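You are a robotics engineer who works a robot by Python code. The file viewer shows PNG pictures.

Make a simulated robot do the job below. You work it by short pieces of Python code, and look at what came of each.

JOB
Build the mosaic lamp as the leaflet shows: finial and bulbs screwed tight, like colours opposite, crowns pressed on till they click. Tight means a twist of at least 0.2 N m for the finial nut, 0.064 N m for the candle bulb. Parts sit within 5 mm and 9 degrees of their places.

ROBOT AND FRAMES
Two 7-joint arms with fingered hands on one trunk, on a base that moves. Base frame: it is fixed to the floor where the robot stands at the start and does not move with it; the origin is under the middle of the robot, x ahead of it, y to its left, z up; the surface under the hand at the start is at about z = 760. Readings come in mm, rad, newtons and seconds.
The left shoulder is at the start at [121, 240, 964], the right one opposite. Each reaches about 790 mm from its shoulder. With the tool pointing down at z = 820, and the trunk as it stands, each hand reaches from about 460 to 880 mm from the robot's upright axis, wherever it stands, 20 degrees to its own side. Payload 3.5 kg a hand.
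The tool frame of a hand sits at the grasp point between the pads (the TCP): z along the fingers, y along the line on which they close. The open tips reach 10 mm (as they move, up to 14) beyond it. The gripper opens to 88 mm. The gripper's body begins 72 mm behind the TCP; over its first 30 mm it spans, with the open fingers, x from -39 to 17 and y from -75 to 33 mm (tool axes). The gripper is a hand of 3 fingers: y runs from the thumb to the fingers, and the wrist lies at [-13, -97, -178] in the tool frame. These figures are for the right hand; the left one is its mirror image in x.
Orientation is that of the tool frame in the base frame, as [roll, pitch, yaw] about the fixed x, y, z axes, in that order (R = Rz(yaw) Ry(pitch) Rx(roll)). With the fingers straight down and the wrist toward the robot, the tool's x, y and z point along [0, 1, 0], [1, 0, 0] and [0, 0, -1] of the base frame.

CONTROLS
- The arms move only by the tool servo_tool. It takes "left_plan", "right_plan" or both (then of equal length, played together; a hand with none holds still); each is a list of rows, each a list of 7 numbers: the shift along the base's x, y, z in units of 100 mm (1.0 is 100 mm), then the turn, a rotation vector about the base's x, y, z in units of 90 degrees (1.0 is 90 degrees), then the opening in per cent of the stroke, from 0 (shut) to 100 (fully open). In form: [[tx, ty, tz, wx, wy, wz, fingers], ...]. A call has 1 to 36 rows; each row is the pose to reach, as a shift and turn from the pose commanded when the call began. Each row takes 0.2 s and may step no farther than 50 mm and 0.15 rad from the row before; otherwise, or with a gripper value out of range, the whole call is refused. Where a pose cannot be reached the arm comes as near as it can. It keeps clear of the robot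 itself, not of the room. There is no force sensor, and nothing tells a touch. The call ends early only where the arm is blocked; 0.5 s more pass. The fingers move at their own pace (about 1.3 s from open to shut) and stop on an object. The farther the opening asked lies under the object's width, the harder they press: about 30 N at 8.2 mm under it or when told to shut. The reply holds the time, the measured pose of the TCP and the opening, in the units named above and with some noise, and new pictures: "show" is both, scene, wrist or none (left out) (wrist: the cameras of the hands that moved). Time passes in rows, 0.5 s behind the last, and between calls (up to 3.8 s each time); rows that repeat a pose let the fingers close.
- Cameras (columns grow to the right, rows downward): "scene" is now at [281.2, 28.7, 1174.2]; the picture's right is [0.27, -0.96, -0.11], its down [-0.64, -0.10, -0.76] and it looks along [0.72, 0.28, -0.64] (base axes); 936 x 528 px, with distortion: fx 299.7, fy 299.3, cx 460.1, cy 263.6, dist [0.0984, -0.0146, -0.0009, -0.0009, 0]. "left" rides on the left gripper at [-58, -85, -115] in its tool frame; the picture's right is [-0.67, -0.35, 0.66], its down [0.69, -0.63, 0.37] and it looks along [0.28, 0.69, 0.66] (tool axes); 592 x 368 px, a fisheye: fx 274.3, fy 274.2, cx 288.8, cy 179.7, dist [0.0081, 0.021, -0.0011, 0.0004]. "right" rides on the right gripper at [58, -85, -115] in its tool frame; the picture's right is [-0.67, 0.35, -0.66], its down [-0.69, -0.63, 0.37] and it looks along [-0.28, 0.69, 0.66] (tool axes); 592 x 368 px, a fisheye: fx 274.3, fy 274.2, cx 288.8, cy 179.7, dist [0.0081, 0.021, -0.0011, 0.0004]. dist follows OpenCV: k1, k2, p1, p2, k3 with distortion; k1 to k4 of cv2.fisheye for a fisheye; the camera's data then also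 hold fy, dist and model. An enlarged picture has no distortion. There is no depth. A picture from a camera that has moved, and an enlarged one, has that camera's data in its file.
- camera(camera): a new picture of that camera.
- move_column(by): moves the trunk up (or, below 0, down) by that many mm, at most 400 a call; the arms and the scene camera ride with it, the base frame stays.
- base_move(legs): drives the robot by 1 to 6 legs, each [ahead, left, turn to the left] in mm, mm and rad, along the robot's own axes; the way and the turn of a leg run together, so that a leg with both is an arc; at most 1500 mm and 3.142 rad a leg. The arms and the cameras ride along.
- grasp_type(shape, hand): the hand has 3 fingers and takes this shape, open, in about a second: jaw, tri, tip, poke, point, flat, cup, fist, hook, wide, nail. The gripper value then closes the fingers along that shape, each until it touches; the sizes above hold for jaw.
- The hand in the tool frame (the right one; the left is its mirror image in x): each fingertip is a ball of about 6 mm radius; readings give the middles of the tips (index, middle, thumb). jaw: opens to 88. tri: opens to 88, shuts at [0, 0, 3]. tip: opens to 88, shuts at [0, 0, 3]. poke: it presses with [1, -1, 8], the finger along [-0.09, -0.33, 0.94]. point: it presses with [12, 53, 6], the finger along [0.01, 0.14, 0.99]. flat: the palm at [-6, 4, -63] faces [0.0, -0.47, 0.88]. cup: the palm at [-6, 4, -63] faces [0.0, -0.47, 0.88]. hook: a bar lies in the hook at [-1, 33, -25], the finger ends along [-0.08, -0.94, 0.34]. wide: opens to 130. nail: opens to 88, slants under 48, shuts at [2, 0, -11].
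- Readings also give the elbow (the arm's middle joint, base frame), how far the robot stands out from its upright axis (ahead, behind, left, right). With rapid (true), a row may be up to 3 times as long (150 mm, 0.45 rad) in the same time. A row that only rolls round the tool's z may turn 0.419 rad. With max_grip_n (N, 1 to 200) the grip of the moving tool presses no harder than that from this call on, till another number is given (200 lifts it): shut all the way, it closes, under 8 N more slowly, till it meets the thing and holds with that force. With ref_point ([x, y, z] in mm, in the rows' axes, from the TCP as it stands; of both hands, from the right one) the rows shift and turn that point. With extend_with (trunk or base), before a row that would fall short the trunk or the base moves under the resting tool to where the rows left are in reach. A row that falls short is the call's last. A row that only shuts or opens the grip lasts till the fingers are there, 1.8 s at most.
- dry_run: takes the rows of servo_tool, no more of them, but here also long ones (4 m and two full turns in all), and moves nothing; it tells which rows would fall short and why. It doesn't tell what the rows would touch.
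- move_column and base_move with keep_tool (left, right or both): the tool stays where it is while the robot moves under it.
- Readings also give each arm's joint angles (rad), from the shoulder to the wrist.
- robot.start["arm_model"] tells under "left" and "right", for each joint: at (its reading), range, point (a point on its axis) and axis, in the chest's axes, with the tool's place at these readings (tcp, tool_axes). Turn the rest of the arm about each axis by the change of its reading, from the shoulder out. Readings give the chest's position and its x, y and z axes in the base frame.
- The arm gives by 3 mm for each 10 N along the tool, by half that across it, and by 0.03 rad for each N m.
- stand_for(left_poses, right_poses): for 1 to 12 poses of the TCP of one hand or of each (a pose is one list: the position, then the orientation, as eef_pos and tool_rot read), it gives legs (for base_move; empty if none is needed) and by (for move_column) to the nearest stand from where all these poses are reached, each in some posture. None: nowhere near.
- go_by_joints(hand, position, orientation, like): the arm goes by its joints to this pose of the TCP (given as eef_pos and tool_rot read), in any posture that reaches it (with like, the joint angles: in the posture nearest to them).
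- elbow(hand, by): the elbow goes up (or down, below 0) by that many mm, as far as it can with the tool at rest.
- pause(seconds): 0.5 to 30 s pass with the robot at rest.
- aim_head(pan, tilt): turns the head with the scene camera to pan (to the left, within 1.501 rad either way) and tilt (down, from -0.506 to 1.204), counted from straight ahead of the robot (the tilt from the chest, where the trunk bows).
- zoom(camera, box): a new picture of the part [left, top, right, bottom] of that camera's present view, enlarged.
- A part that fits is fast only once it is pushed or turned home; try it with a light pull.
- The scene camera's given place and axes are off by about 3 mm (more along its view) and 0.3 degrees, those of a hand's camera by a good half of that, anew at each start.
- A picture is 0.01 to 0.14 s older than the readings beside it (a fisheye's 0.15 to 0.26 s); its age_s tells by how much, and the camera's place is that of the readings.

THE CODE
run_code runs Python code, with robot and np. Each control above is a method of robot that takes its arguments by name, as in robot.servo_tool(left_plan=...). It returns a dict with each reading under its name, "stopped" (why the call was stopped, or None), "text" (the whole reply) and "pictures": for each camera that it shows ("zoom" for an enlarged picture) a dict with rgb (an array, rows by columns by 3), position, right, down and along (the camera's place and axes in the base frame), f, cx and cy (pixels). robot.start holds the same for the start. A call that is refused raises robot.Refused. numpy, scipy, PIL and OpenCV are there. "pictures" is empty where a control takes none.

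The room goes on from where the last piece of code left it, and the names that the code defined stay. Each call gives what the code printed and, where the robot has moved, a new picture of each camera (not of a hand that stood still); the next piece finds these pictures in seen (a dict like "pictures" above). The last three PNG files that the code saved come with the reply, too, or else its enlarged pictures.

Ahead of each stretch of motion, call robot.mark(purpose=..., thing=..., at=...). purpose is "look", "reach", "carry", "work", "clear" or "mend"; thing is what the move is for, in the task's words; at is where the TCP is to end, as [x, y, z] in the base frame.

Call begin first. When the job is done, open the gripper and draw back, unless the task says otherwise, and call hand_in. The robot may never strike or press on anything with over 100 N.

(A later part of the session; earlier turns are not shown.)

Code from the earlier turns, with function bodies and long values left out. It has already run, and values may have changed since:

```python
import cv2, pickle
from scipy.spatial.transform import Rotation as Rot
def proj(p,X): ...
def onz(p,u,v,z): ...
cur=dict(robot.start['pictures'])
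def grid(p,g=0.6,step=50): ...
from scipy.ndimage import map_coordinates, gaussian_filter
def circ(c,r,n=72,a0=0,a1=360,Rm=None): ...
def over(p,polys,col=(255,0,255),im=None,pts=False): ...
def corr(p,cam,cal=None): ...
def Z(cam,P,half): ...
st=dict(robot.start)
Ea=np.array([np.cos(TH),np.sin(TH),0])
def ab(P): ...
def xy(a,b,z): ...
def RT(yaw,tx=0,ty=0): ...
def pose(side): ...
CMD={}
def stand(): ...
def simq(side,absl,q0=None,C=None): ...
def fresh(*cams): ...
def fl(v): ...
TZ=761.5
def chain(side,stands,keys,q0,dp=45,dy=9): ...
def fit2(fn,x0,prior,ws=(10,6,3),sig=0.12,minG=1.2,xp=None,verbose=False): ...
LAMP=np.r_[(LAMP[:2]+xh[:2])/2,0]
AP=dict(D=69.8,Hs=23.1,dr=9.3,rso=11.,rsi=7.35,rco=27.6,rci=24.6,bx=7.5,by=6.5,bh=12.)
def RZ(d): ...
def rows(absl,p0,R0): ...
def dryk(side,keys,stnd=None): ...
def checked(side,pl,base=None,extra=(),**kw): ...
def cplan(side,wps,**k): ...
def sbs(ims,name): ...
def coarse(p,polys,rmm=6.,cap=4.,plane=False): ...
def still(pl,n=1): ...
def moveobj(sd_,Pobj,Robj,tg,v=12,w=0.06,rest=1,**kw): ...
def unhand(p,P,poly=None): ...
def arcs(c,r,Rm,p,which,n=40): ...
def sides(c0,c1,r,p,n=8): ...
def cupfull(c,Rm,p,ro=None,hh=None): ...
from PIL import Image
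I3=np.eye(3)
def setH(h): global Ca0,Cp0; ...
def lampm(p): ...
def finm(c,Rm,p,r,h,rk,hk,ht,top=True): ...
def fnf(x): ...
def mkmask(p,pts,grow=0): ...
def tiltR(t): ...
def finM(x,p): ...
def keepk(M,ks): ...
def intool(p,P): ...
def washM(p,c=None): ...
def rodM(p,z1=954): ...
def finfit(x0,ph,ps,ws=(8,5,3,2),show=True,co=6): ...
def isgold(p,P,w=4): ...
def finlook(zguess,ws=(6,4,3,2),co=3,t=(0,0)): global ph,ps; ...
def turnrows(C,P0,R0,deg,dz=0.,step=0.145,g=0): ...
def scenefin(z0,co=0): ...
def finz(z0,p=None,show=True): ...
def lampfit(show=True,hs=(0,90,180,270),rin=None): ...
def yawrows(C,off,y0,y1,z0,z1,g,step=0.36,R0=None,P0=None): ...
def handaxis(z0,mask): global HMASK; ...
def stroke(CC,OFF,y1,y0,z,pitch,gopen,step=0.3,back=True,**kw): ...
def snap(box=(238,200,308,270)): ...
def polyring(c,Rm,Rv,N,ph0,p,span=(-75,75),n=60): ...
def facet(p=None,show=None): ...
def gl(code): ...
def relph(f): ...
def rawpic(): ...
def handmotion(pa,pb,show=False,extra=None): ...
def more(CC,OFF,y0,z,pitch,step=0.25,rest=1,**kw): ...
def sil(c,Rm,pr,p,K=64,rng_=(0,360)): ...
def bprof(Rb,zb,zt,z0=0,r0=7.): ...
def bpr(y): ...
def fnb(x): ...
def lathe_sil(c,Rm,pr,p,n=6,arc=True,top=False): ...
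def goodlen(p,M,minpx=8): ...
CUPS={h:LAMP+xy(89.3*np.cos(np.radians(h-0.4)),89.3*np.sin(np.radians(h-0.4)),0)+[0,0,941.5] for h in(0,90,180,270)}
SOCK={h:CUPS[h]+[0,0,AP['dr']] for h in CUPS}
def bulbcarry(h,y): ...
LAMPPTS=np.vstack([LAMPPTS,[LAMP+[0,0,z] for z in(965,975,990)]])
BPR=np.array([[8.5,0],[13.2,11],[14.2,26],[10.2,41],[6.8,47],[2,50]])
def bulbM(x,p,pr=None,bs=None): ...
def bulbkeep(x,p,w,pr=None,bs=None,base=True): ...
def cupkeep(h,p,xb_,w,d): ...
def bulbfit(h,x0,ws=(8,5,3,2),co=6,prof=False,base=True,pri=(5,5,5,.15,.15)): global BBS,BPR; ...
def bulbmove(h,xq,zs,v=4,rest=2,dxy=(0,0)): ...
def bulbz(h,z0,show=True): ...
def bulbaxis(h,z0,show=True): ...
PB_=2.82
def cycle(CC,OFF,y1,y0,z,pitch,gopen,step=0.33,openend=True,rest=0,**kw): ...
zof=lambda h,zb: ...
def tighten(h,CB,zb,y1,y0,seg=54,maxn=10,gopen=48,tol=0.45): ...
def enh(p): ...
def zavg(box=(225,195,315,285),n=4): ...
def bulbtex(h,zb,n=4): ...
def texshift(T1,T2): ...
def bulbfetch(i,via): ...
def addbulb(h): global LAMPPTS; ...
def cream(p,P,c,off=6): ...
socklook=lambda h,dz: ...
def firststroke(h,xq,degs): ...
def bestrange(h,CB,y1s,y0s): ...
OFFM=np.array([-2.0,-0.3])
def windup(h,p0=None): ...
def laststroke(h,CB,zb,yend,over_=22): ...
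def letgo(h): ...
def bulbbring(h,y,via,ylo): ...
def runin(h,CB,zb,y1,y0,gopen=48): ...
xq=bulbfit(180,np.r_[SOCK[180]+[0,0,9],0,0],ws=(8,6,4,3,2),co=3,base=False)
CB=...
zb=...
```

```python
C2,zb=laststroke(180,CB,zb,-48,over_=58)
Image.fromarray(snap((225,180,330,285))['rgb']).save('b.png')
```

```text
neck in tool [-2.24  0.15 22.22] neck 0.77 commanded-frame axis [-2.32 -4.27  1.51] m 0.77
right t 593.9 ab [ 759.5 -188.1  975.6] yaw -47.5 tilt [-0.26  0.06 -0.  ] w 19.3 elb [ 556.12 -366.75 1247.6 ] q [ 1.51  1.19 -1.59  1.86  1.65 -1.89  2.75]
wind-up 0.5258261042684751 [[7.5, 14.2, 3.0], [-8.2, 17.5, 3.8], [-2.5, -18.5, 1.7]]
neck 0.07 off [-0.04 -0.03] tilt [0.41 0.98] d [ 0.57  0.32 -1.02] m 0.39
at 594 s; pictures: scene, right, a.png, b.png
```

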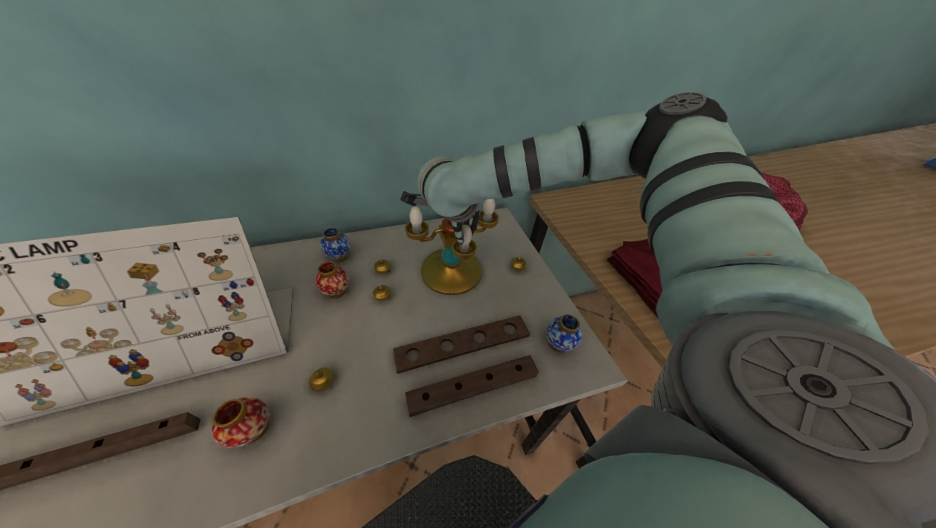

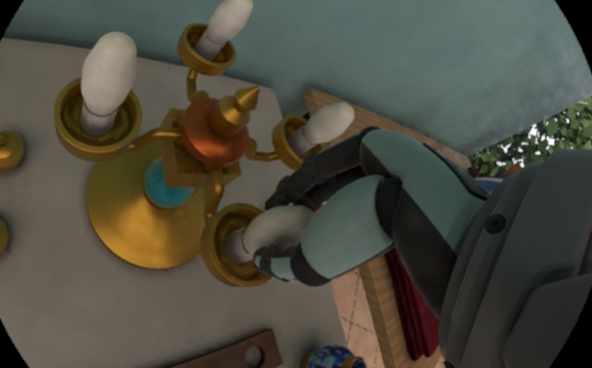

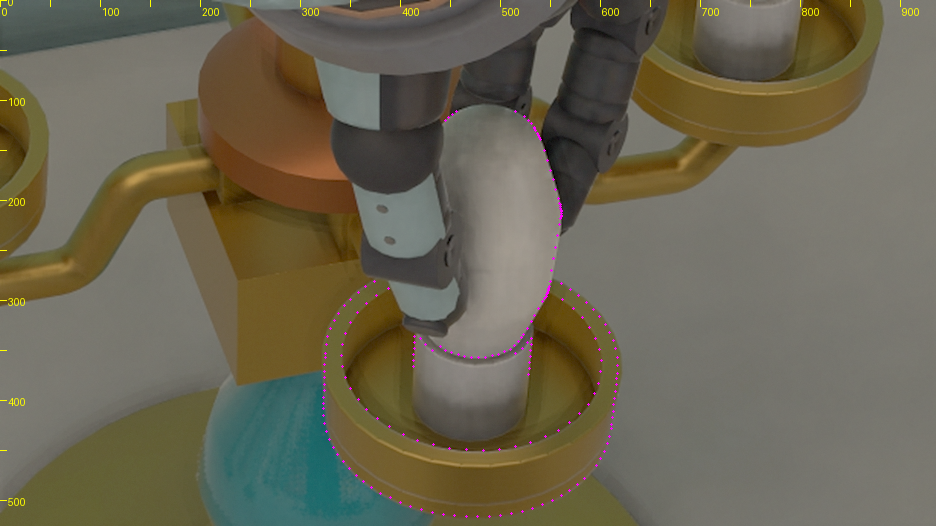

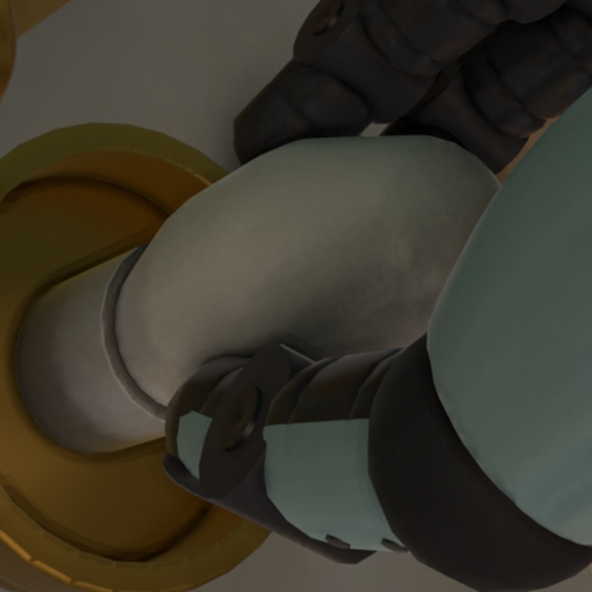

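```python
zb=letgo(180);addbulb(180)
fresh('scene')
r=robot.zoom(camera='scene',box=[185,270,285,365]);Image.fromarray(r['pictures']['zoom']['rgb']).save('a.png')
r=robot.zoom(camera='scene',box=[0,340,170,425]);Image.fromarray(r['pictures']['zoom']['rgb']).save('b.png')
r=robot.zoom(camera='scene',box=[300,215,420,310]);Image.fromarray(r['pictures']['zoom']['rgb']).save('c.png')
```

```text
right t 595.6 ab [ 758.15 -188.19  974.8 ] yaw -47.9 tilt [-0.09  0.   -0.  ] w 46.3 elb [ 558.16 -368.16 1250.1 ] q [ 1.51  1.19 -1.59  1.85  1.66 -1.89  2.75]
hand moved [-1.67 -2.71  0.28] turned deg [-0.04  0.32 -0.45] rms 3.55 796 -> twist 0.26 Nm
neck 0.11 off [-0.06 -0.06] tilt [0.25 1.19] d [ 0.91  0.21 -1.16] m 0.32
at 596 s; pictures: scene, right, a.png, b.png, c.png
```

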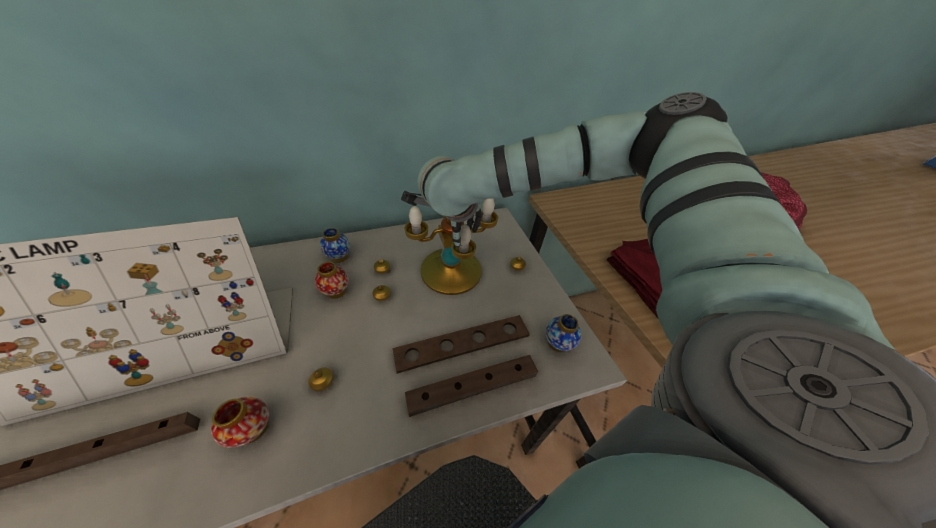

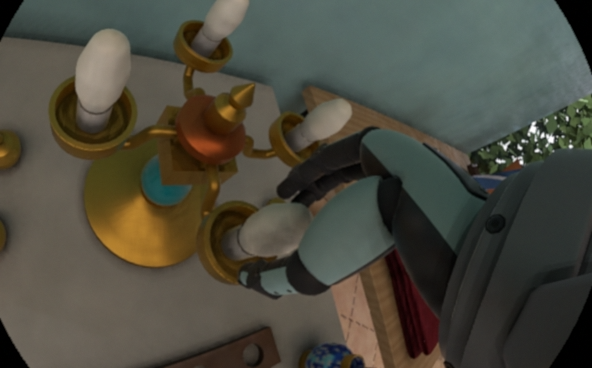

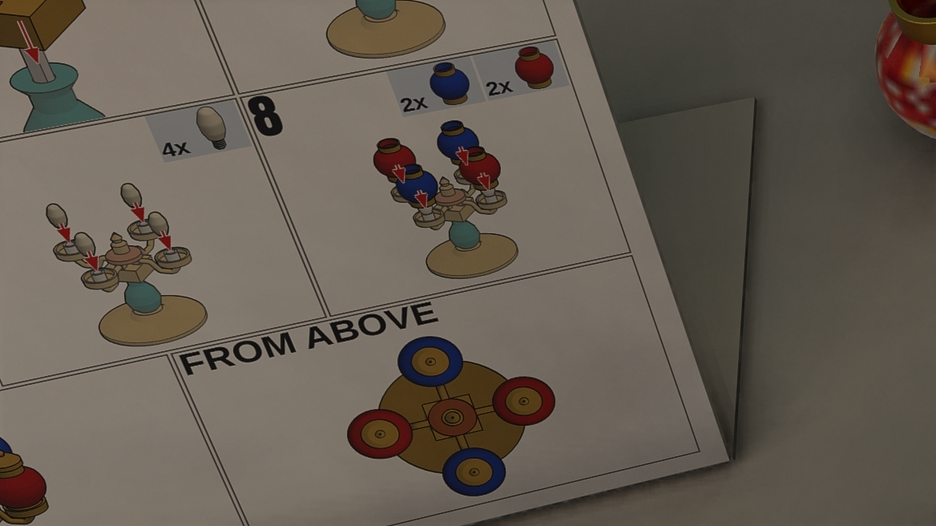

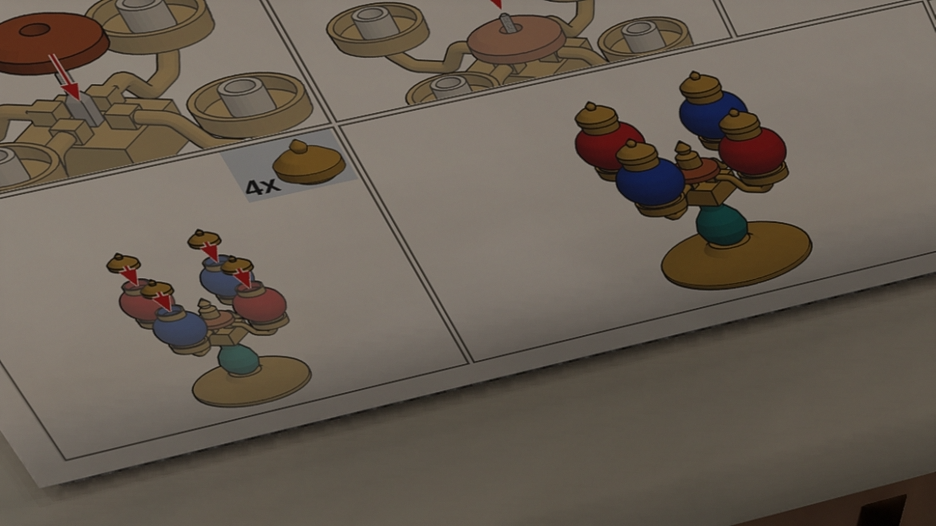

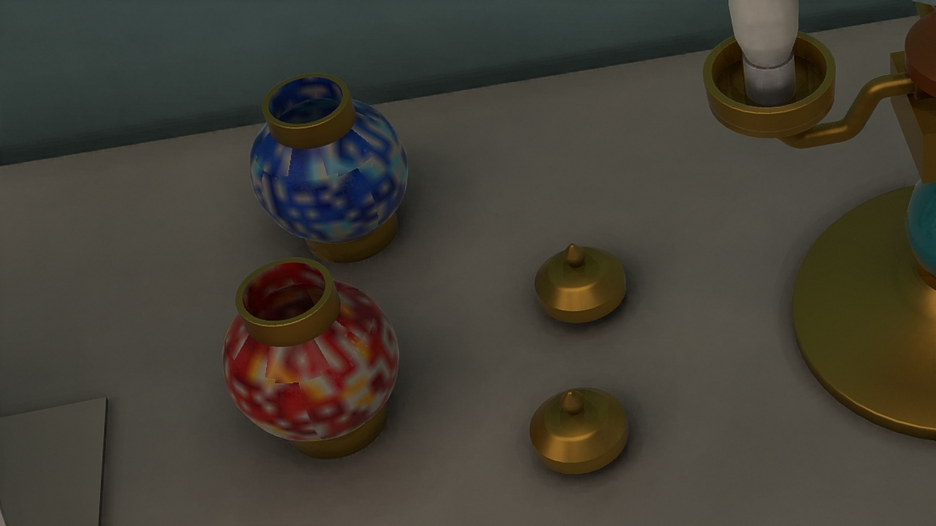

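```python
GL=dict(bn=xy(560,-380,TZ),rn=xy(574.8,270.4,TZ),rf=xy(860.8,122.8,TZ),bf=xy(989.1,109.8,TZ))
GP={k:Z('scene',c+[0,0,46],36 if k in('bn','rn') else 26) for k,c in GL.items()}
fresh('right');gh=Z('right',xy(800,-371,780),30)
GPR=np.array([[23,14],[34,27],[41,46],[35,66],[20,80]])
def globeM(x,p,pr=None,e=None):
    pr=GPR if pr is None else pr;rf,hf,rn,ri,h0,h1=GE if e is None else e;c=x[:3];Rm=tiltR(x[3:5]);zz=Rm[:,2]
    return [circ(c+h1*zz,rn,n=48,Rm=Rm),circ(c+h1*zz,ri,n=48,Rm=Rm),arcs(c+h0*zz,rn,Rm,p,'near'),arcs(c,rf,Rm,p,'near')]+sides(c+h0*zz,c+h1*zz,rn,p,n=6)+sides(c,c+hf*zz,rf,p,n=6)+[sil(c,Rm,pr,p,K=72)]
GE=np.array([23,14,20.4,17.3,79,91.5])
sbs([over(p,globeM(np.r_[GL[k],0,0],p),pts=True).crop((200,0,740,526)) for k,p in GP.items() if k in('bn','rn')],'a.png')
sbs([over(p,globeM(np.r_[GL[k],0,0],p),pts=True).crop((200,0,740,526)) for k,p in GP.items() if k in('rf','bf')],'b.png')
```

```text
at 596 s; pictures: a.png, b.png
```

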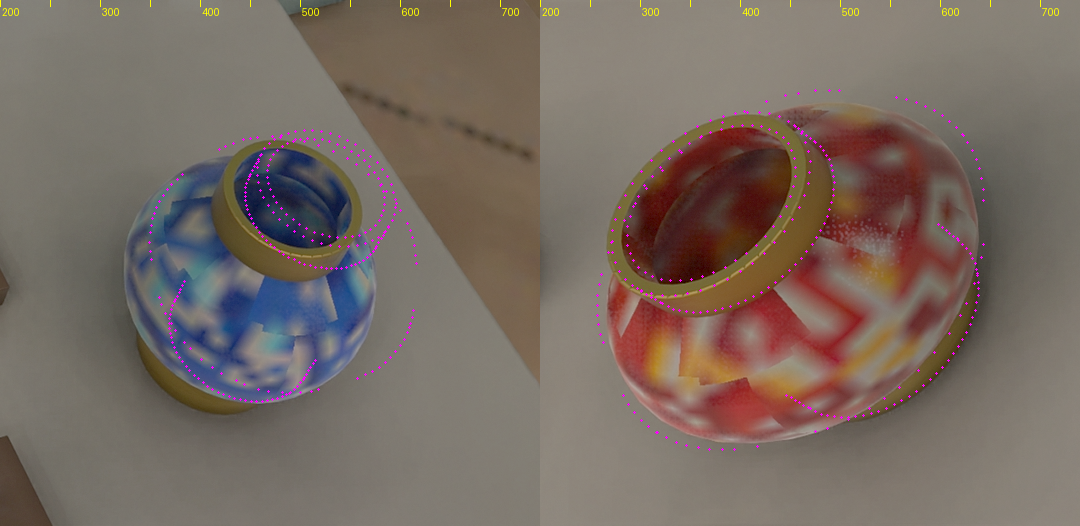

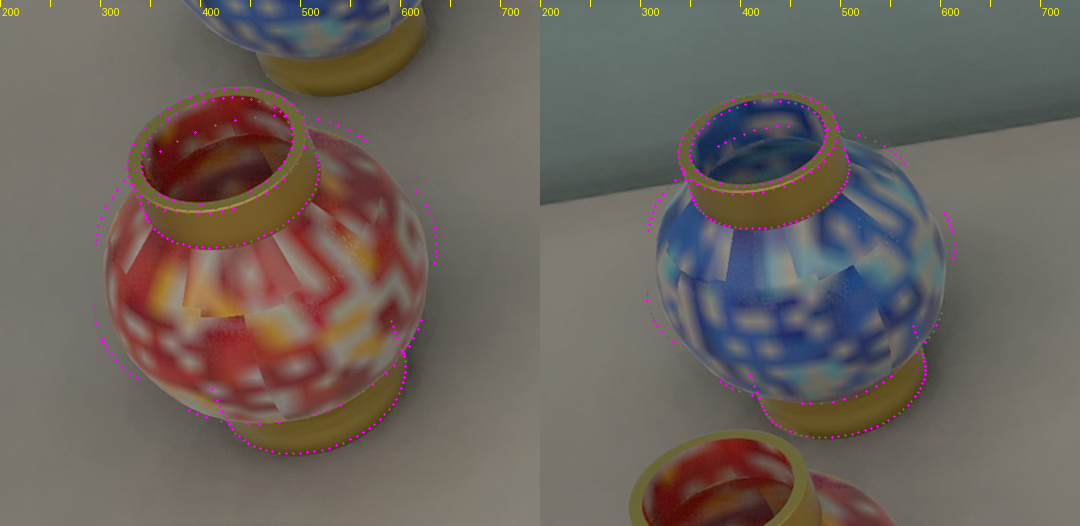

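```python
def ballsil(c,Rm,p,a_,b_,n=72):
    S=np.diag([a_,a_,b_]);v=np.linalg.solve(S,Rm.T@(p['position']-c));d=np.linalg.norm(v);u=v/d;e1=np.cross(u,[0,0,1.]);e1/=np.linalg.norm(e1);e2=np.cross(e1,u);t=np.radians(np.linspace(0,360,n,endpoint=False)+90)
    return c+((u/d+np.sqrt(1-1/d**2)*(np.cos(t)[:,None]*e1+np.sin(t)[:,None]*e2))@S)@Rm.T
GE=np.array([23,14,20.4,17.3,79,91.5,38.5,38.5,46])
def globeM(x,p,e=None):
    rf,hf,rn,ri,h0,h1,a_,b_,zc_=GE if e is None else e;c=x[:3];Rm=tiltR(x[3:5]);zz=Rm[:,2]
    return [circ(c+h1*zz,rn,n=48,Rm=Rm),circ(c+h1*zz,ri,n=48,Rm=Rm),arcs(c+h0*zz,rn,Rm,p,'near'),arcs(c,rf,Rm,p,'near')]+sides(c+h0*zz,c+h1*zz,rn,p,n=6)+sides(c,c+hf*zz,rf,p,n=8)+[ballsil(c+zc_*zz,Rm,p,a_,b_)]
def inhull(p,P,Q,m=0):
    hu=cv2.convexHull(proj(p,Q).astype(np.float32));return np.array([cv2.pointPolygonTest(hu,(float(u),float(v)),True) for u,v in proj(p,P)])>-m
def globekeep(x,p,w,e=None):
    M=globeM(x,p,e);kk=[np.ones(len(l_),bool) for l_ in M];neck=np.vstack([M[0],M[2]])
    for i in(3,6,7): kk[i]&=~inhull(p,M[i],M[8],w+2)
    kk[8]&=~inhull(p,M[8],neck,w+2)
    v=p['position']-x[:3];a_=np.arctan2(*(M[0]-x[:3])[:,1::-1].T)-np.arctan2(v[1],v[0]);return kk
for k in GL: 
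    M=globeM(np.r_[GL[k],0,0],GP[k]);GL[k]=GL[k]+coarse(GP[k],M[:3],14,plane=True)
keys=list(GL);x=np.r_[np.ravel([GL[k][:2] for k in keys]),GE];xp=x.copy()
for w in(10,6,4,3):
    KK={k:globekeep(np.r_[x[2*i:2*i+2],TZ,0,0],GP[k],w,x[8:]) for i,k in enumerate(keys)}
    fn=lambda x:[(GP[k],l_) for i,k in enumerate(keys) for l_ in keepk(globeM(np.r_[x[2*i:2*i+2],TZ,0,0],GP[k],x[8:]),KK[k])]
    x,m,sd=fit2(fn,x,[5]*8+[1,.01,1,1,3,3,3,3,3],ws=(w,),minG=0.4,xp=xp)
GE=x[8:].copy();print(GE,m,sd[8:])
for i,k in enumerate(keys): GL[k]=np.r_[x[2*i:2*i+2],TZ];print(k,ab(GL[k]))
M=fn(x);sbs([over(GP[k],[l_ for q,l_ in M if q is GP[k]],pts=True).crop((250,50,680,490)) for k in keys],'a.png')
```

```text
[23.3  14.   20.4  17.38 78.73 92.59 37.52 38.93 45.62] 0.24714109536767143 [0.12 0.01 0.02 0.04 0.19 0.18 0.07 0.31 0.22]
bn [ 559.36 -367.48  761.5 ]
rn [573.99 270.88 761.5 ]
rf [860.48 122.61 761.5 ]
bf [988.9  109.77 761.5 ]
at 596 s; pictures: a.png
```

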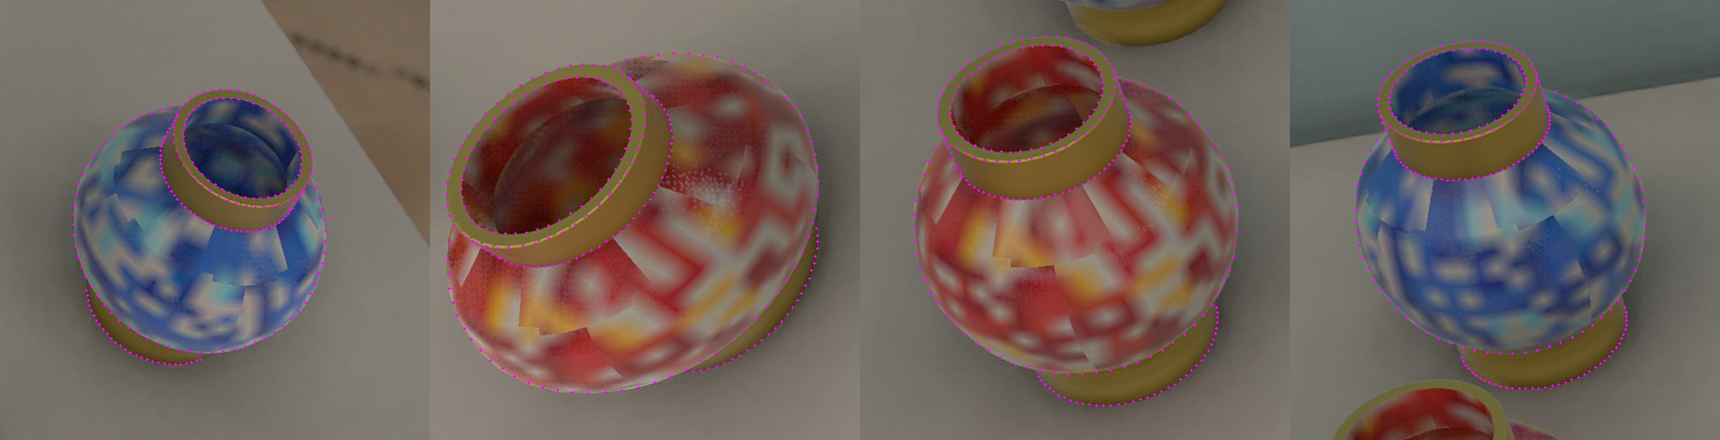

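```python
CR=dict(c1=xy(812.5,11.9,TZ),c2=xy(906.2,-1.3,TZ),c3=xy(626,155,TZ),c4=xy(800,-371,TZ))
TG={k:GL[k]+[0,0,88] for k in('rn','rf','bf')};TG.update({k:c+[0,0,18] for k,c in CR.items()});TG.update({'p%d'%h:CUPS[h]+[0,0,80] for h in CUPS})
q0=np.array([1.3,1.1,-1.3,1.3,1.8,-1.1,0.6]);yaws=(-45,-30,-15,0,15,30,45,60,75,90)
stands=[(a,b,h) for a in(190,) for b in(0,50,100,150) for h in(15,22,30,38)]
def reach2(stands,P,yaw):
    keys=[(780,-50,1100,20,0,'c'),(*ab(P)[:2],max(P[2]+100,1000),yaw,0,'up'),(*ab(P),yaw,0,'dn')]
    f,log=chain('right',stands,keys,q0);return [len(x)==0 for x in f]
for H in(200,100):
    setH(H);print('H',H,' '*9,' '.join('%-10s'%k for k in TG))
    RE={k:np.array([reach2(stands,P,y) for y in yaws]) for k,P in TG.items()}
    for i,s in enumerate(stands): print('%-15s'%str(s),' '.join(''.join('#' if v else '.' for v in RE[k][:,i]) for k in RE))
setH(200)
```

```text
H 200           rn         rf         bf         c1         c2         c3         c4         p0         p90        p180       p270      
(190, 0, 15)    ..######## ....##.... .......... #########. .......... ########## ########.. #######... ########## ########## ##########
(190, 0, 22)    .######### ..######.. .......... ########## ..#####... ########## #########. ########.. ########## ########## ##########
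(190, 0, 30)    ########## ########## .......... ########## ########.. ...####### ####...... #########. ########## #########. ########..
(190, 0, 38)    .######### ########## .......... ########## #########. ....###### ########## #########. ########## ########## ##########
(190, 50, 15)   .######### ..######.. .......... ########## ...##..... ########## #######... #######... ########## ########## #########.
(190, 50, 22)   ########## .########. .......... ########## .######... ...####### ######.... #######... ########## ########## ##########
(190, 50, 30)   .######### ########## .......... ########## ########.. ...####### ####...... ########.. ########## #########. #######.##
(190, 50, 38)   ....###### ########## ..####.... ########## #########. ....###### ########.. #########. ########## ########## ##########
(190, 100, 15)  ########## .#######.. .......... ########## ..####.... ...####### ######.... ######.... ########## ########## ########..
(190, 100, 22)  ########## ########## .......... ########## #######... ...####### #####..... #######... ########## ########.# #########.
(190, 100, 30)  ....###### ########## .......... ########## ########.. ...####### ###....... ########.. ########## #########. ######....
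(190, 100, 38)  ....###### ########## .######... ########## #########. .......### #######... ########.. ########## ########## #########.
(190, 150, 15)  ########## #########. .......... ########## .#####.... ..######## #####..... #####..... ########## ########## #######...
(190, 150, 22)  ....###### ########## .......... ########## #######... ...####### ####...... ######.... ########## ########.. ########..
(190, 150, 30)  ....###### ########## ..####.... ########## ########.. ...#..#### ###....... #######... ########## #########. ######....
(190, 150, 38)  ........## ########## #######... ########## #########. ........## #####..... #######... ########## #########. ########..
H 100           rn         rf         bf         c1         c2         c3         c4         p0         p90        p180       p270      
(190, 0, 15)    .######### ########## .......... ########## #########. ########## ########## #######... ########## #########. #########.
(190, 0, 22)    .######### ########## ....#..... ########## ########## ########## #########. ########.. ########## #########. #########.
(190, 0, 30)    .######### ########## ..######.. ########## ########## ....###### #########. #########. ########## .########. #########.
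(190, 0, 38)    ..######## ########## #########. .######### ########## ....###### #########. #########. ########## .########. ########..
(190, 50, 15)   .######### ########## .......... ########## ########## ########## #########. #######... ########## #########. #########.
(190, 50, 22)   .######### ########## ..#####... ########## ########## ....###### #########. ########.. ########## #########. #########.
(190, 50, 30)   .######### ########## ########.. ########## ########## ....###### #########. ########.. ########## ########.. ########..
(190, 50, 38)   .###.##### ########## #########. .######### ########## ........## #########. #########. #########. .#######.. ########..
(190, 100, 15)  ########## ########## ...###.... ########## ########## ...####### #########. #######... ########## #########. ########..
(190, 100, 22)  .######### ########## .######... ########## ########## ....###### #########. #######... #########. ########.. #########.
(190, 100, 30)  .........# ....###### ...######. ..######## ..######## ........## #########. ########.. #########. ########.. ########..
(190, 100, 38)  ........## ########## #########. ########## ########## .........# ########.. ########.. #########. ########.. ########..
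(190, 150, 15)  ########## ########## .#####.... ########## ########## ...####### #####..... ######.... #########. ########.. #######...
(190, 150, 22)  ###.###### ########## ########.. ########## ########## ........## #######... ######.... #########. ########.. ########..
(190, 150, 30)  .........# ...####### ..#######. .######### ..######## .........# #######... #######... #########. ########.. #######...
(190, 150, 38)  .......... .......... .......... .......... .......... .......... .......... .......... .......... .......... ..........
at 596 s; pictures: none, as the robot has not moved
```

```python
fresh('left','scene')
r=robot.zoom(camera='scene',box=[330,400,600,528]);pk=corr(r['pictures']['zoom'],'scene');grid(pk).save('a.png')
Image.fromarray(cur['left']['rgb']).save('b.png')
print(stand(),st['stands out'])
```

```text
[185.64  -4.46  13.82] [544.0, 258.0, 568.0, 519.0]
at 596 s; pictures: a.png, b.png
```

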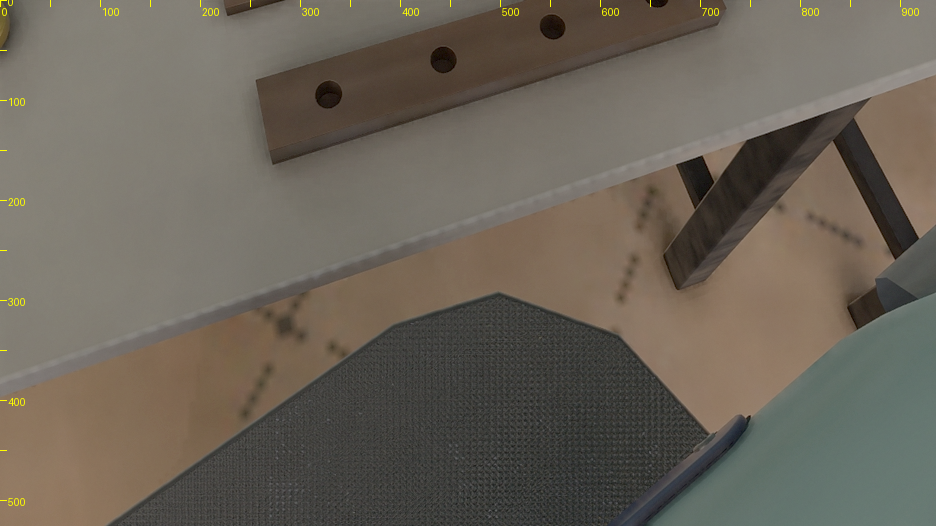

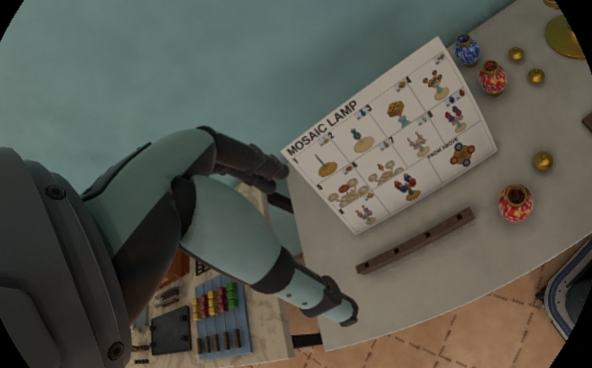

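```python
x_,y_,h_=st['robot x, y, heading'];Rr=Rot.from_euler('z',h_).as_matrix()
for z_ in(760,850,900,950,1000,1050):
    P=np.array([Rr.T@(onz(pk,u,v,z_)-[x_,y_,0]) for u,v in((110,525),(393,325),(499,293),(620,335),(710,433))])[:,:2]
    print(z_,np.round(P).tolist(),[int((P@[np.cos(np.radians(h)),-np.sin(np.radians(h))]).max()) for h in(14,23,31,38)])
print(ab(onz(pk,300,285,TZ)),ab(onz(pk,600,180,TZ)),Rr.T@(pk['position']-[x_,y_,0]))
```

```text
760 [[206.0, 59.0], [207.0, -92.0], [191.0, -147.0], [143.0, -190.0], [87.0, -203.0]] [223, 233, 239, 240]
850 [[192.0, 46.0], [193.0, -84.0], [179.0, -131.0], [138.0, -169.0], [90.0, -180.0]] [208, 216, 221, 222]
900 [[185.0, 38.0], [186.0, -80.0], [173.0, -123.0], [135.0, -157.0], [92.0, -167.0]] [199, 207, 211, 211]
950 [[177.0, 31.0], [178.0, -75.0], [167.0, -114.0], [133.0, -145.0], [93.0, -154.0]] [191, 198, 201, 201]
1000 [[170.0, 24.0], [171.0, -71.0], [160.0, -106.0], [130.0, -133.0], [95.0, -141.0]] [182, 188, 191, 191]
1050 [[162.0, 17.0], [163.0, -67.0], [154.0, -97.0], [127.0, -121.0], [96.0, -128.0]] [174, 179, 181, 181]
[440.16  -2.39 761.5 ] [ 440.95 -173.78  761.5 ] [ 107.61  -35.34 1411.74]
at 596 s; pictures: none, as the robot has not moved
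```

```python
def pk_(k,y,up=230): return [(TG[k]+[0,0,up],RT(y)),(TG[k],RT(y)),(TG[k]+[0,0,up],RT(y))]
def pl_(h,y,lo=-5): return [(TG['p%d'%h]+[0,0,115],RT(y)),(TG['p%d'%h]+[0,0,lo],RT(y)),(TG['p%d'%h]+[0,0,80],RT(y))]
home=[(xy(800,-100,1130),RT(20))]
print('here',dryk('right',[(CMD['right'][0]+[0,0,80],CMD['right'][1])]+pk_('bn',70)+pl_(0,35)))
for s in[(183,80,38),(183,110,36),(183,130,34),(183,110,40)]:
    print(s)
    for k,y,h,y2 in(('rf',30,270,30),('bf',10,180,30),('rn',60,90,45),('c4',20,270,20),('c2',20,0,20),('c1',30,90,30),('c3',70,180,45)):
        print('  ',k,h,dryk('right',home+pk_(k,y,230 if k[0]!='c' else 250)+pl_(h,y2),s))
```

```text
Traceback (most recent call last):
  File "code234", line 4, in <module>
    print('here',dryk('right',[(CMD['right'][0]+[0,0,80],CMD['right'][1])]+pk_('bn',70)+pl_(0,35)))
                                                                           ~~~^^^^^^^^^
  File "code234", line 1, in pk_
    def pk_(k,y,up=230): return [(TG[k]+[0,0,up],RT(y)),(TG[k],RT(y)),(TG[k]+[0,0,up],RT(y))]
                                  ~~^^^
KeyError: 'bn'
at 596 s; pictures: none, as the robot has not moved
```

```python
TG['bn']=GL['bn']+[0,0,88]
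for y in(30,50,70,90): print('here',y,dryk('right',[(CMD['right'][0]+[0,0,80],CMD['right'][1])]+pk_('bn',y)+pl_(0,35)))
for s in[(183,80,38),(183,110,36),(183,130,34),(183,110,40)]:
    print(s)
    for k,y,h,y2 in(('rf',30,270,30),('bf',10,180,30),('rn',60,90,45),('c4',20,270,20),('c2',20,0,20),('c1',30,90,30),('c3',70,180,45)):
        print('  ',k,h,dryk('right',home+pk_(k,y,230 if k[0]!='c' else 250)+pl_(h,y2),s))
```

```text
here 30 OK
here 50 OK
here 70 OK
here 90 OK
(183, 80, 38)
   rf 270 OK
   bf 180 OK
   rn 90 OK
   c4 270 OK
   c2 0 OK
   c1 90 OK
   c3 180 OK
(183, 110, 36)
   rf 270 OK
   bf 180 OK
   rn 90 OK
   c4 270 OK
   c2 0 OK
   c1 90 OK
   c3 180 OK
(183, 130, 34)
   rf 270 OK
   bf 180 OK
   rn 90 OK
   c4 270 OK
   c2 0 OK
   c1 90 OK
   c3 180 OK
(183, 110, 40)
   rf 270 OK
   bf 180 OK
   rn 90 OK
   c4 270 OK
   c2 0 OK
   c1 90 OK
   c3 180 OK
at 596 s; pictures: scene
```

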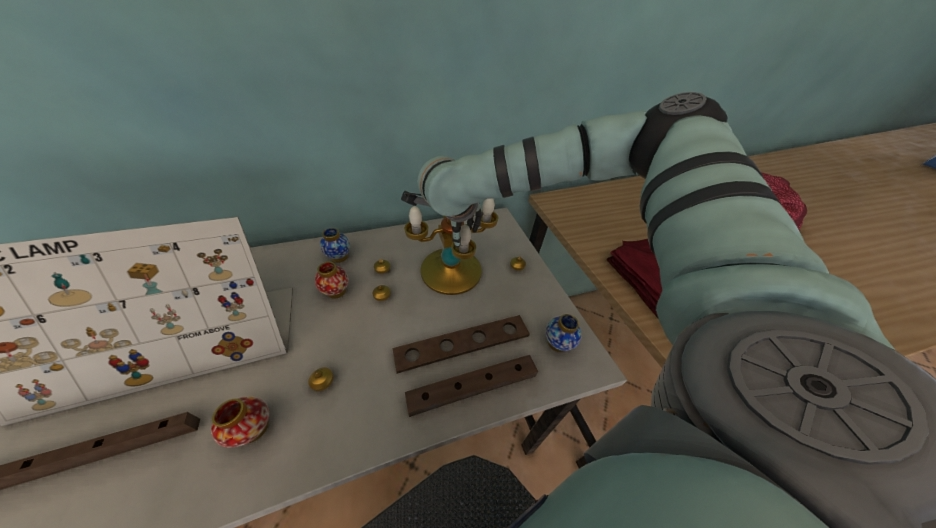

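```python
GT=np.array([-1.5,-0.3,GE[5]-4.5])   # globe's foot centre in the tool frame
HO2=xy(-1.8,-3.3,0.8)
YG=50;G=GL['bn']+HO2-RT(YG)@GT;P0,R0=CMD['right']
robot.mark(purpose='reach',thing='blue globe',at=fl(G))
pl=cplan('right',[dict(p=P0+[0,0,70],v=24),dict(p=xy(640,-290,1030),R=RT(10),g=72),dict(p=G+xy(8,5,110),R=RT(YG)),dict(p=G+[0,0,40]),dict(p=G,v=16)])
checked('right',pl+[(G,RT(YG),72),(G,RT(YG),0)],max_grip_n=10);print(st['right_fingertips'])
robot.mark(purpose='carry',thing='blue globe',at=fl(CUPS[0]+[0,0,76]))
checked('right',still(cplan('right',[dict(p=G+[0,0,30],v=12)]),2));print(st['right_fingertips'])
fresh('right','scene');p_,R_=pose('right');c=p_+R_@GT;ph=Z('right',c+[0,0,60],95);ps=Z('scene',c+[0,0,55],40)
sbs([over(p,globeM(np.r_[c,0,0],p),pts=True) for p in(ph,ps)],'a.png')
```

```text
right t 603.9 ab [ 554.43 -367.38  851.7 ] yaw 49.7 tilt [ 0.09 -0.06 -0.  ] w 31.0 elb [ 374.32 -500.16 1284.3 ] q [-0.17  1.93 -0.77  2.03  0.48  0.24  0.65]
[[6.0, 19.9, 4.0], [-9.3, 21.0, 4.3], [-0.3, -26.0, 2.5]]
right t 605.8 ab [ 556.98 -365.72  880.8 ] yaw 49.7 tilt [0.09 0.06 0.  ] w 31.8 elb [ 377.21 -487.9  1316.3 ] q [-0.13  2.05 -0.81  2.09  0.62  0.3   0.55]
[[4.5, 21.2, 2.5], [-9.3, 20.8, 3.6], [1.2, -25.6, 2.9]]
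at 606 s; pictures: scene, right, a.png
```

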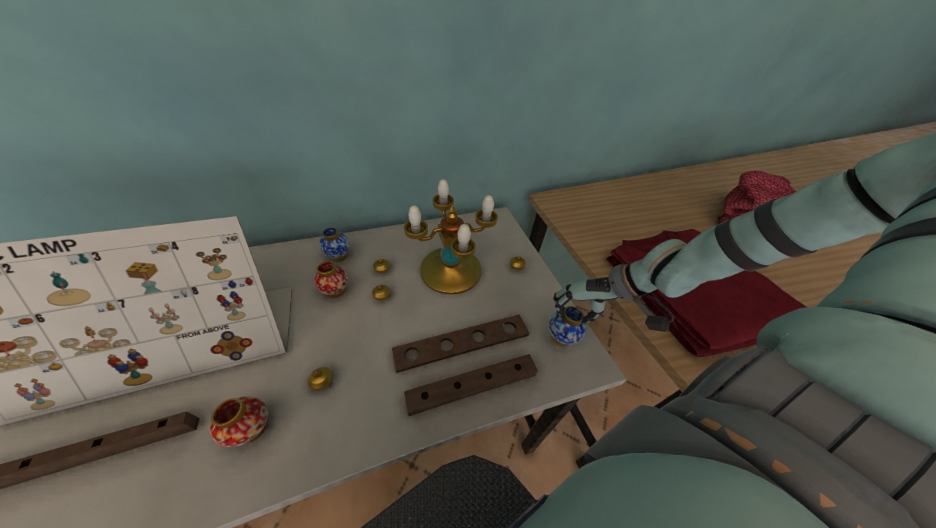

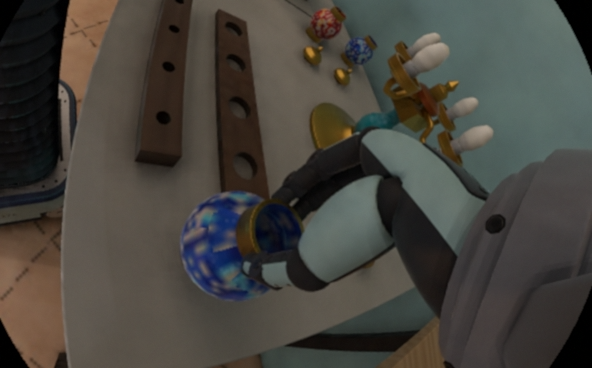

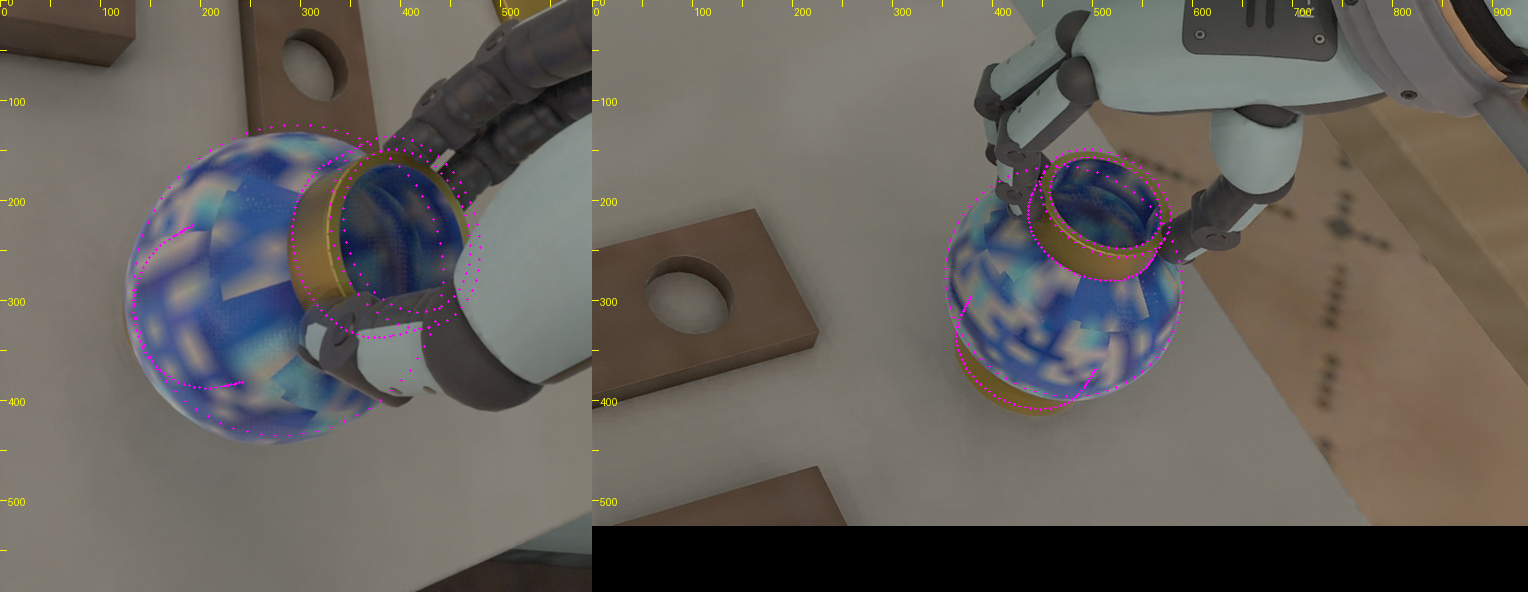

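```python
THUMB32=mkmask(ph,[(292,345),(297,312),(325,297),(355,285),(385,297),(425,285),(448,280),(450,255),(475,205),(520,152),(600,100),(700,100),(700,620),(540,405),(490,417),(440,400),(398,412),(320,380)])
FING32=mkmask(ph,[(375,150),(385,125),(412,95),(490,15),(560,-30),(700,-30),(700,130),(520,160),(475,215),(455,190),(440,178),(410,158)])
def globekeep2(x,p,w):
    M=globeM(x,p);kk=globekeep(x,p,w)
    for i,l_ in enumerate(M):
        if p['cam']=='right':
            kk[i]&=unhand(p,l_,THUMB32)
            if i==8: kk[i]&=unhand(p,l_,FING32)
        elif i!=1: kk[i]&=nohand(p,l_,w+1)
    return kk
def nohand(p,P,w=4):
    uv=np.round(proj(p,P)).astype(int);H,W=p['rgb'].shape[:2]
    if '_nh' not in p:
        im=gaussian_filter(p['rgb'].astype(float),(1,1,0));ref=np.percentile(im.max(2),60);mx=im.max(2);mn=im.min(2)
        p['_nh']=(mx<0.68*ref)&(mx-mn<0.22*mx+1)
    return np.array([w<=u<W-w and w<=v<H-w and p['_nh'][v-w:v+w+1,u-w:u+w+1].mean()<0.15 for u,v in uv])
x=np.r_[c,0,0,np.zeros(6)];xp=x.copy()
for w in(12,8,5,3):
    KK=[globekeep2(np.r_[x[:3]-d,x[3:5]],p,w) for p,d in((ph,x[5:8]),(ps,x[8:11]))]
    fn=lambda x:[(p,l_-d) for p,d,kk in((ph,x[5:8],KK[0]),(ps,x[8:11],KK[1])) for l_ in keepk(globeM(x,p),kk)]
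    x,m,sd=fit2(fn,x,[5,5,5,.1,.1,1.5,1.5,1.5,1,1,1],ws=(w,),minG=0.4,xp=xp)
GIN=intool(ph,x[:3]-x[5:8]);GRIN=pose('right')[1].T@tiltR(x[3:5]);print(ab(x[:3]),np.degrees(x[3:5]),x[5:],m,sd,'foot in tool',GIN,'rim in tool',GIN+GRIN[:,2]*GE[5])
M=fn(x);sbs([over(p,[l_ for q,l_ in M if q is p],pts=True) for p in(ph,ps)],'a.png')
```

```text
[ 556.15 -366.16  790.41] [1.45 1.87] [ 1.02  0.87 -0.4  -0.38 -0.41  0.27] 0.2600632256278076 [0.86 0.85 0.95 0.   0.   0.87 0.86 0.96 0.83 0.83 0.86] foot in tool [ 0.39 -0.11 90.5 ] rim in tool [-3.28 -0.97 -2.02]
at 606 s; pictures: a.png
```

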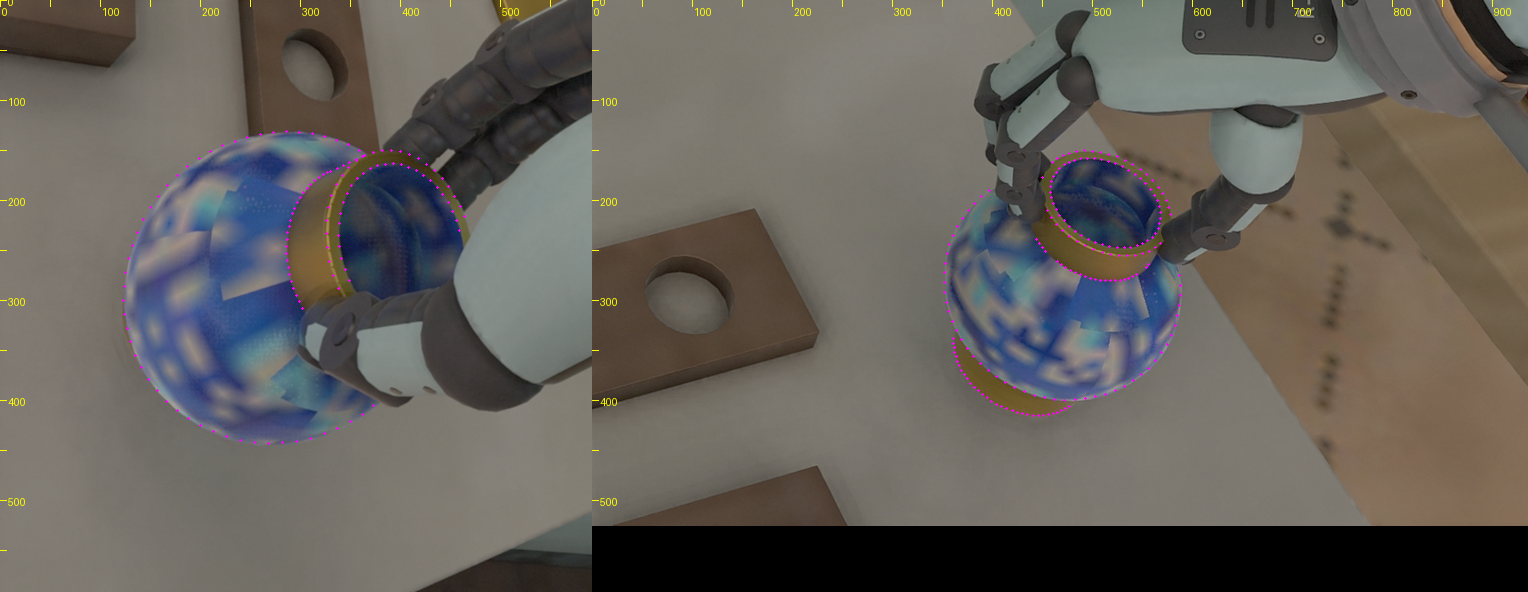

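```python
def lampcups(show=True):
    "re-measure the cups as a rigid cross in the scene picture"
    global CUPS,SOCK
    fresh('scene');p=Z('scene',LAMP+[0,0,945],50);bl=[sil(SOCK[h],I3,BPR,p) for h in CUPS]
    def mdl(x): return [LAMP+(l_-LAMP)@RZ(x[3]).T+x[:3] for h in CUPS for l_ in cupfull(CUPS[h],I3,p)[2:7]]
    x=np.r_[coarse(p,mdl(np.zeros(4)),4),0]
    for w in(5,3,2):
        kk=[isgold(p,l_,w+1)&~np.any([inhull(p,l_,b_,w) for b_ in bl],0) for l_ in mdl(x)];fn=lambda x:[(p,l_) for l_ in keepk(mdl(x),kk)]
        x,m,sd=fit2(fn,x,[1.5,1.5,.5,3],ws=(w,),minG=0.4,xp=np.zeros(4))
    if show: over(p,[l_ for _,l_ in fn(x)],pts=True).save('b.png')
    print('lamp shift',ab(x[:3]),'turn %.2f'%x[3],'m %.2f'%m);return x
xl=lampcups()
CUPS={h:LAMP+RZ(xl[3])@(c-LAMP) for h,c in CUPS.items()};SOCK={h:CUPS[h]+[0,0,AP['dr']] for h in CUPS}
def upright(y):
    "tool orientation with this yaw that sets the held thing upright"
    R_=RT(y);z=R_@GRIN[:,2];return Rot.from_rotvec(np.cross(z,[0,0,1.])).as_matrix()@R_
def globecarry(h,y,via,ho):
    RQ=upright(y);T=CUPS[h]+ho+[0,0,10]-RQ@GIN
    return T,RQ,cplan('right',[dict(p=v) for v in via[:-1]]+[dict(p=via[-1],R=RQ),dict(p=T+[0,0,68]),dict(p=T+[0,0,50],v=12),dict(p=T,v=15)],v=32)
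T,RQ,pl=globecarry(0,35,[xy(585,-350,1000),xy(690,-305,1105),xy(860,-225,1118)],xy(-1,-3.3,1))
def footclear(pl,pts):
    out=[]
    for p,R_,g in pl:
        f=p+R_@GIN;d=pts-f;r=np.hypot(d[:,0],d[:,1]);out.append(int(min(np.hypot(np.maximum(r-23.3,0),np.maximum(-d[:,2],0)).min(),np.linalg.norm(d-[0,0,45],axis=1).min()-38)))
    return out
print(footclear(pl,LAMPPTS));r=robot.dry_run(right_plan=rows(pl+[(T-[0,0,24],RQ,0)],*CMD['right']));print(r['text'].split('\n')[0])
sim=simq('right',pl);print([s[1] for s in sim].count(False),np.round([s[0] for s in sim[::3]],2))
```

```text
lamp shift [-2.29  0.3   2.35] turn -0.60 m 0.49
[217, 203, 189, 179, 167, 150, 135, 124, 111, 96, 76, 60, 42, 30, 31, 40, 29, 19, 11, 0, -9, -24, -34, -34]
every row is in reach
9 [[-0.16  2.07 -0.76  2.07  0.56  0.31  0.63]
 [-0.12  2.39 -0.75  2.15  0.58  0.49  0.74]
 [-0.05  2.48 -0.58  2.04  0.22  0.59  1.27]
 [-0.21  2.52 -0.26  1.79  0.02  0.72  1.6 ]
 [-0.62  2.53  0.25  1.47 -0.3   0.7   2.09]
 [-1.05  2.53  0.88  1.2  -0.91  0.74  2.59]
 [-1.05  2.53  0.86  1.27 -0.92  0.49  2.75]
 [-1.05  2.53  0.78  1.34 -0.87  0.37  2.78]]
at 606 s; pictures: scene, b.png
```

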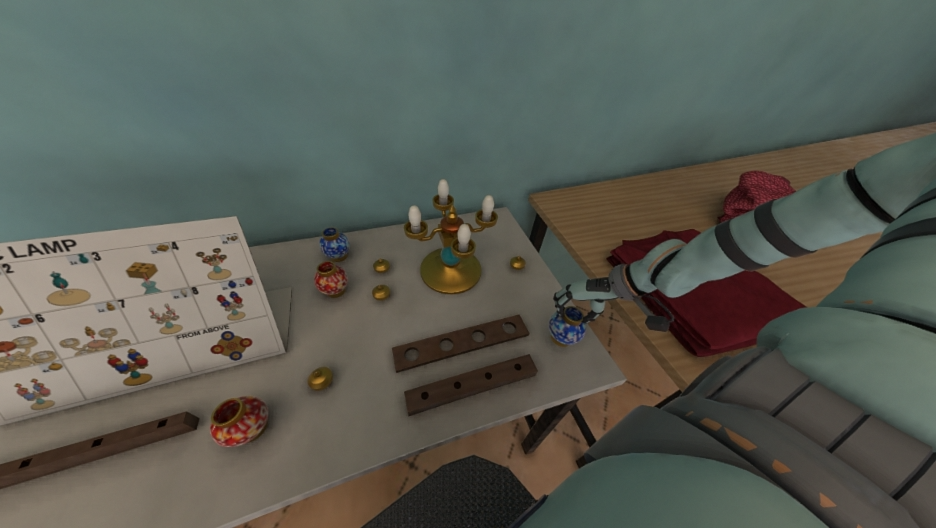

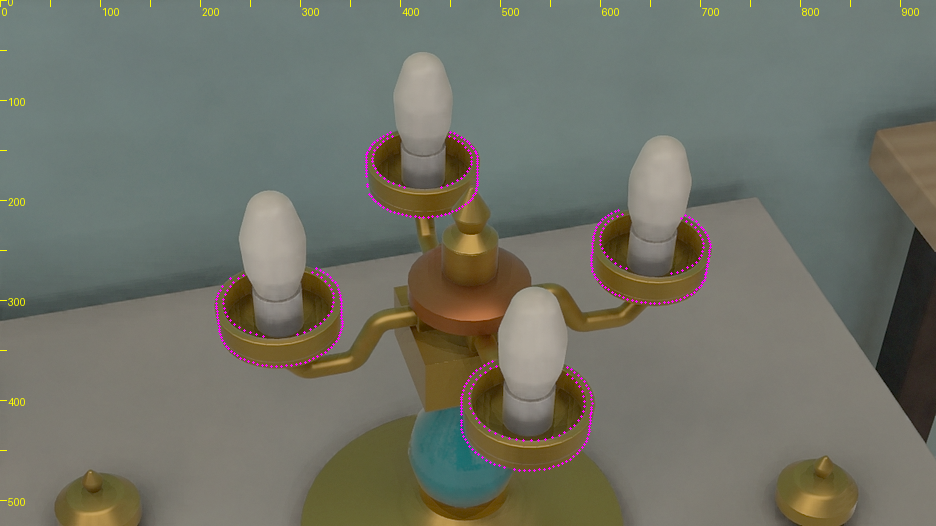

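```python
CUPS={h:LAMP+(c-LAMP)*[89.9/89.3,89.9/89.3,1] for h,c in CUPS.items()};SOCK={h:CUPS[h]+[0,0,AP['dr']] for h in CUPS}
T,RQ,pl=globecarry(0,35,[xy(585,-350,1000),xy(690,-305,1105),xy(860,-225,1118)],xy(-1,-3.3,1))
print([(int(np.hypot(*(p-T)[:2])),int((p+R_@GIN)[2])) for p,R_,g in pl[-9:]])
robot.mark(purpose='carry',thing='blue globe',at=fl(T-[0,0,22]))
checked('right',still(pl,2))
GLOBED={}
def globelook(h,dz):
    global ph,ps,pa2
    fresh('right','scene');c=CUPS[h]+[0,0,dz];ph=Z('right',c+[0,0,60],95);ps=Z('scene',c+[0,0,38],30);pa2=Z('right',LAMP+[0,0,945],110)
globelook(0,10);x0=np.r_[CUPS[0]+[0,0,10],0,0]
sbs([over(p,globeM(x0,p)+cupfull(CUPS[0],I3,p),pts=True).crop(b) for p,b in((ph,(0,0,592,592)),(ps,(200,0,750,526)))]+[over(pa2,sum([cupfull(c,I3,pa2) for c in CUPS.values()],[])+washM(pa2),pts=True)],'a.png')
```

```text
[(71, 1026), (39, 1023), (11, 1019), (0, 1011), (0, 998), (0, 983), (0, 968), (0, 956), (0, 952)]
right t 612.4 ab [ 937.37 -186.31 1044.1 ] yaw 34.9 tilt [ 0.72 -2.41 -0.03] w 30.8 elb [ 581.35 -313.42 1189.2 ] q [ 1.28  0.91 -0.76  0.81 -2.13  1.32  2.47]
at 612 s; pictures: scene, right, a.png
```

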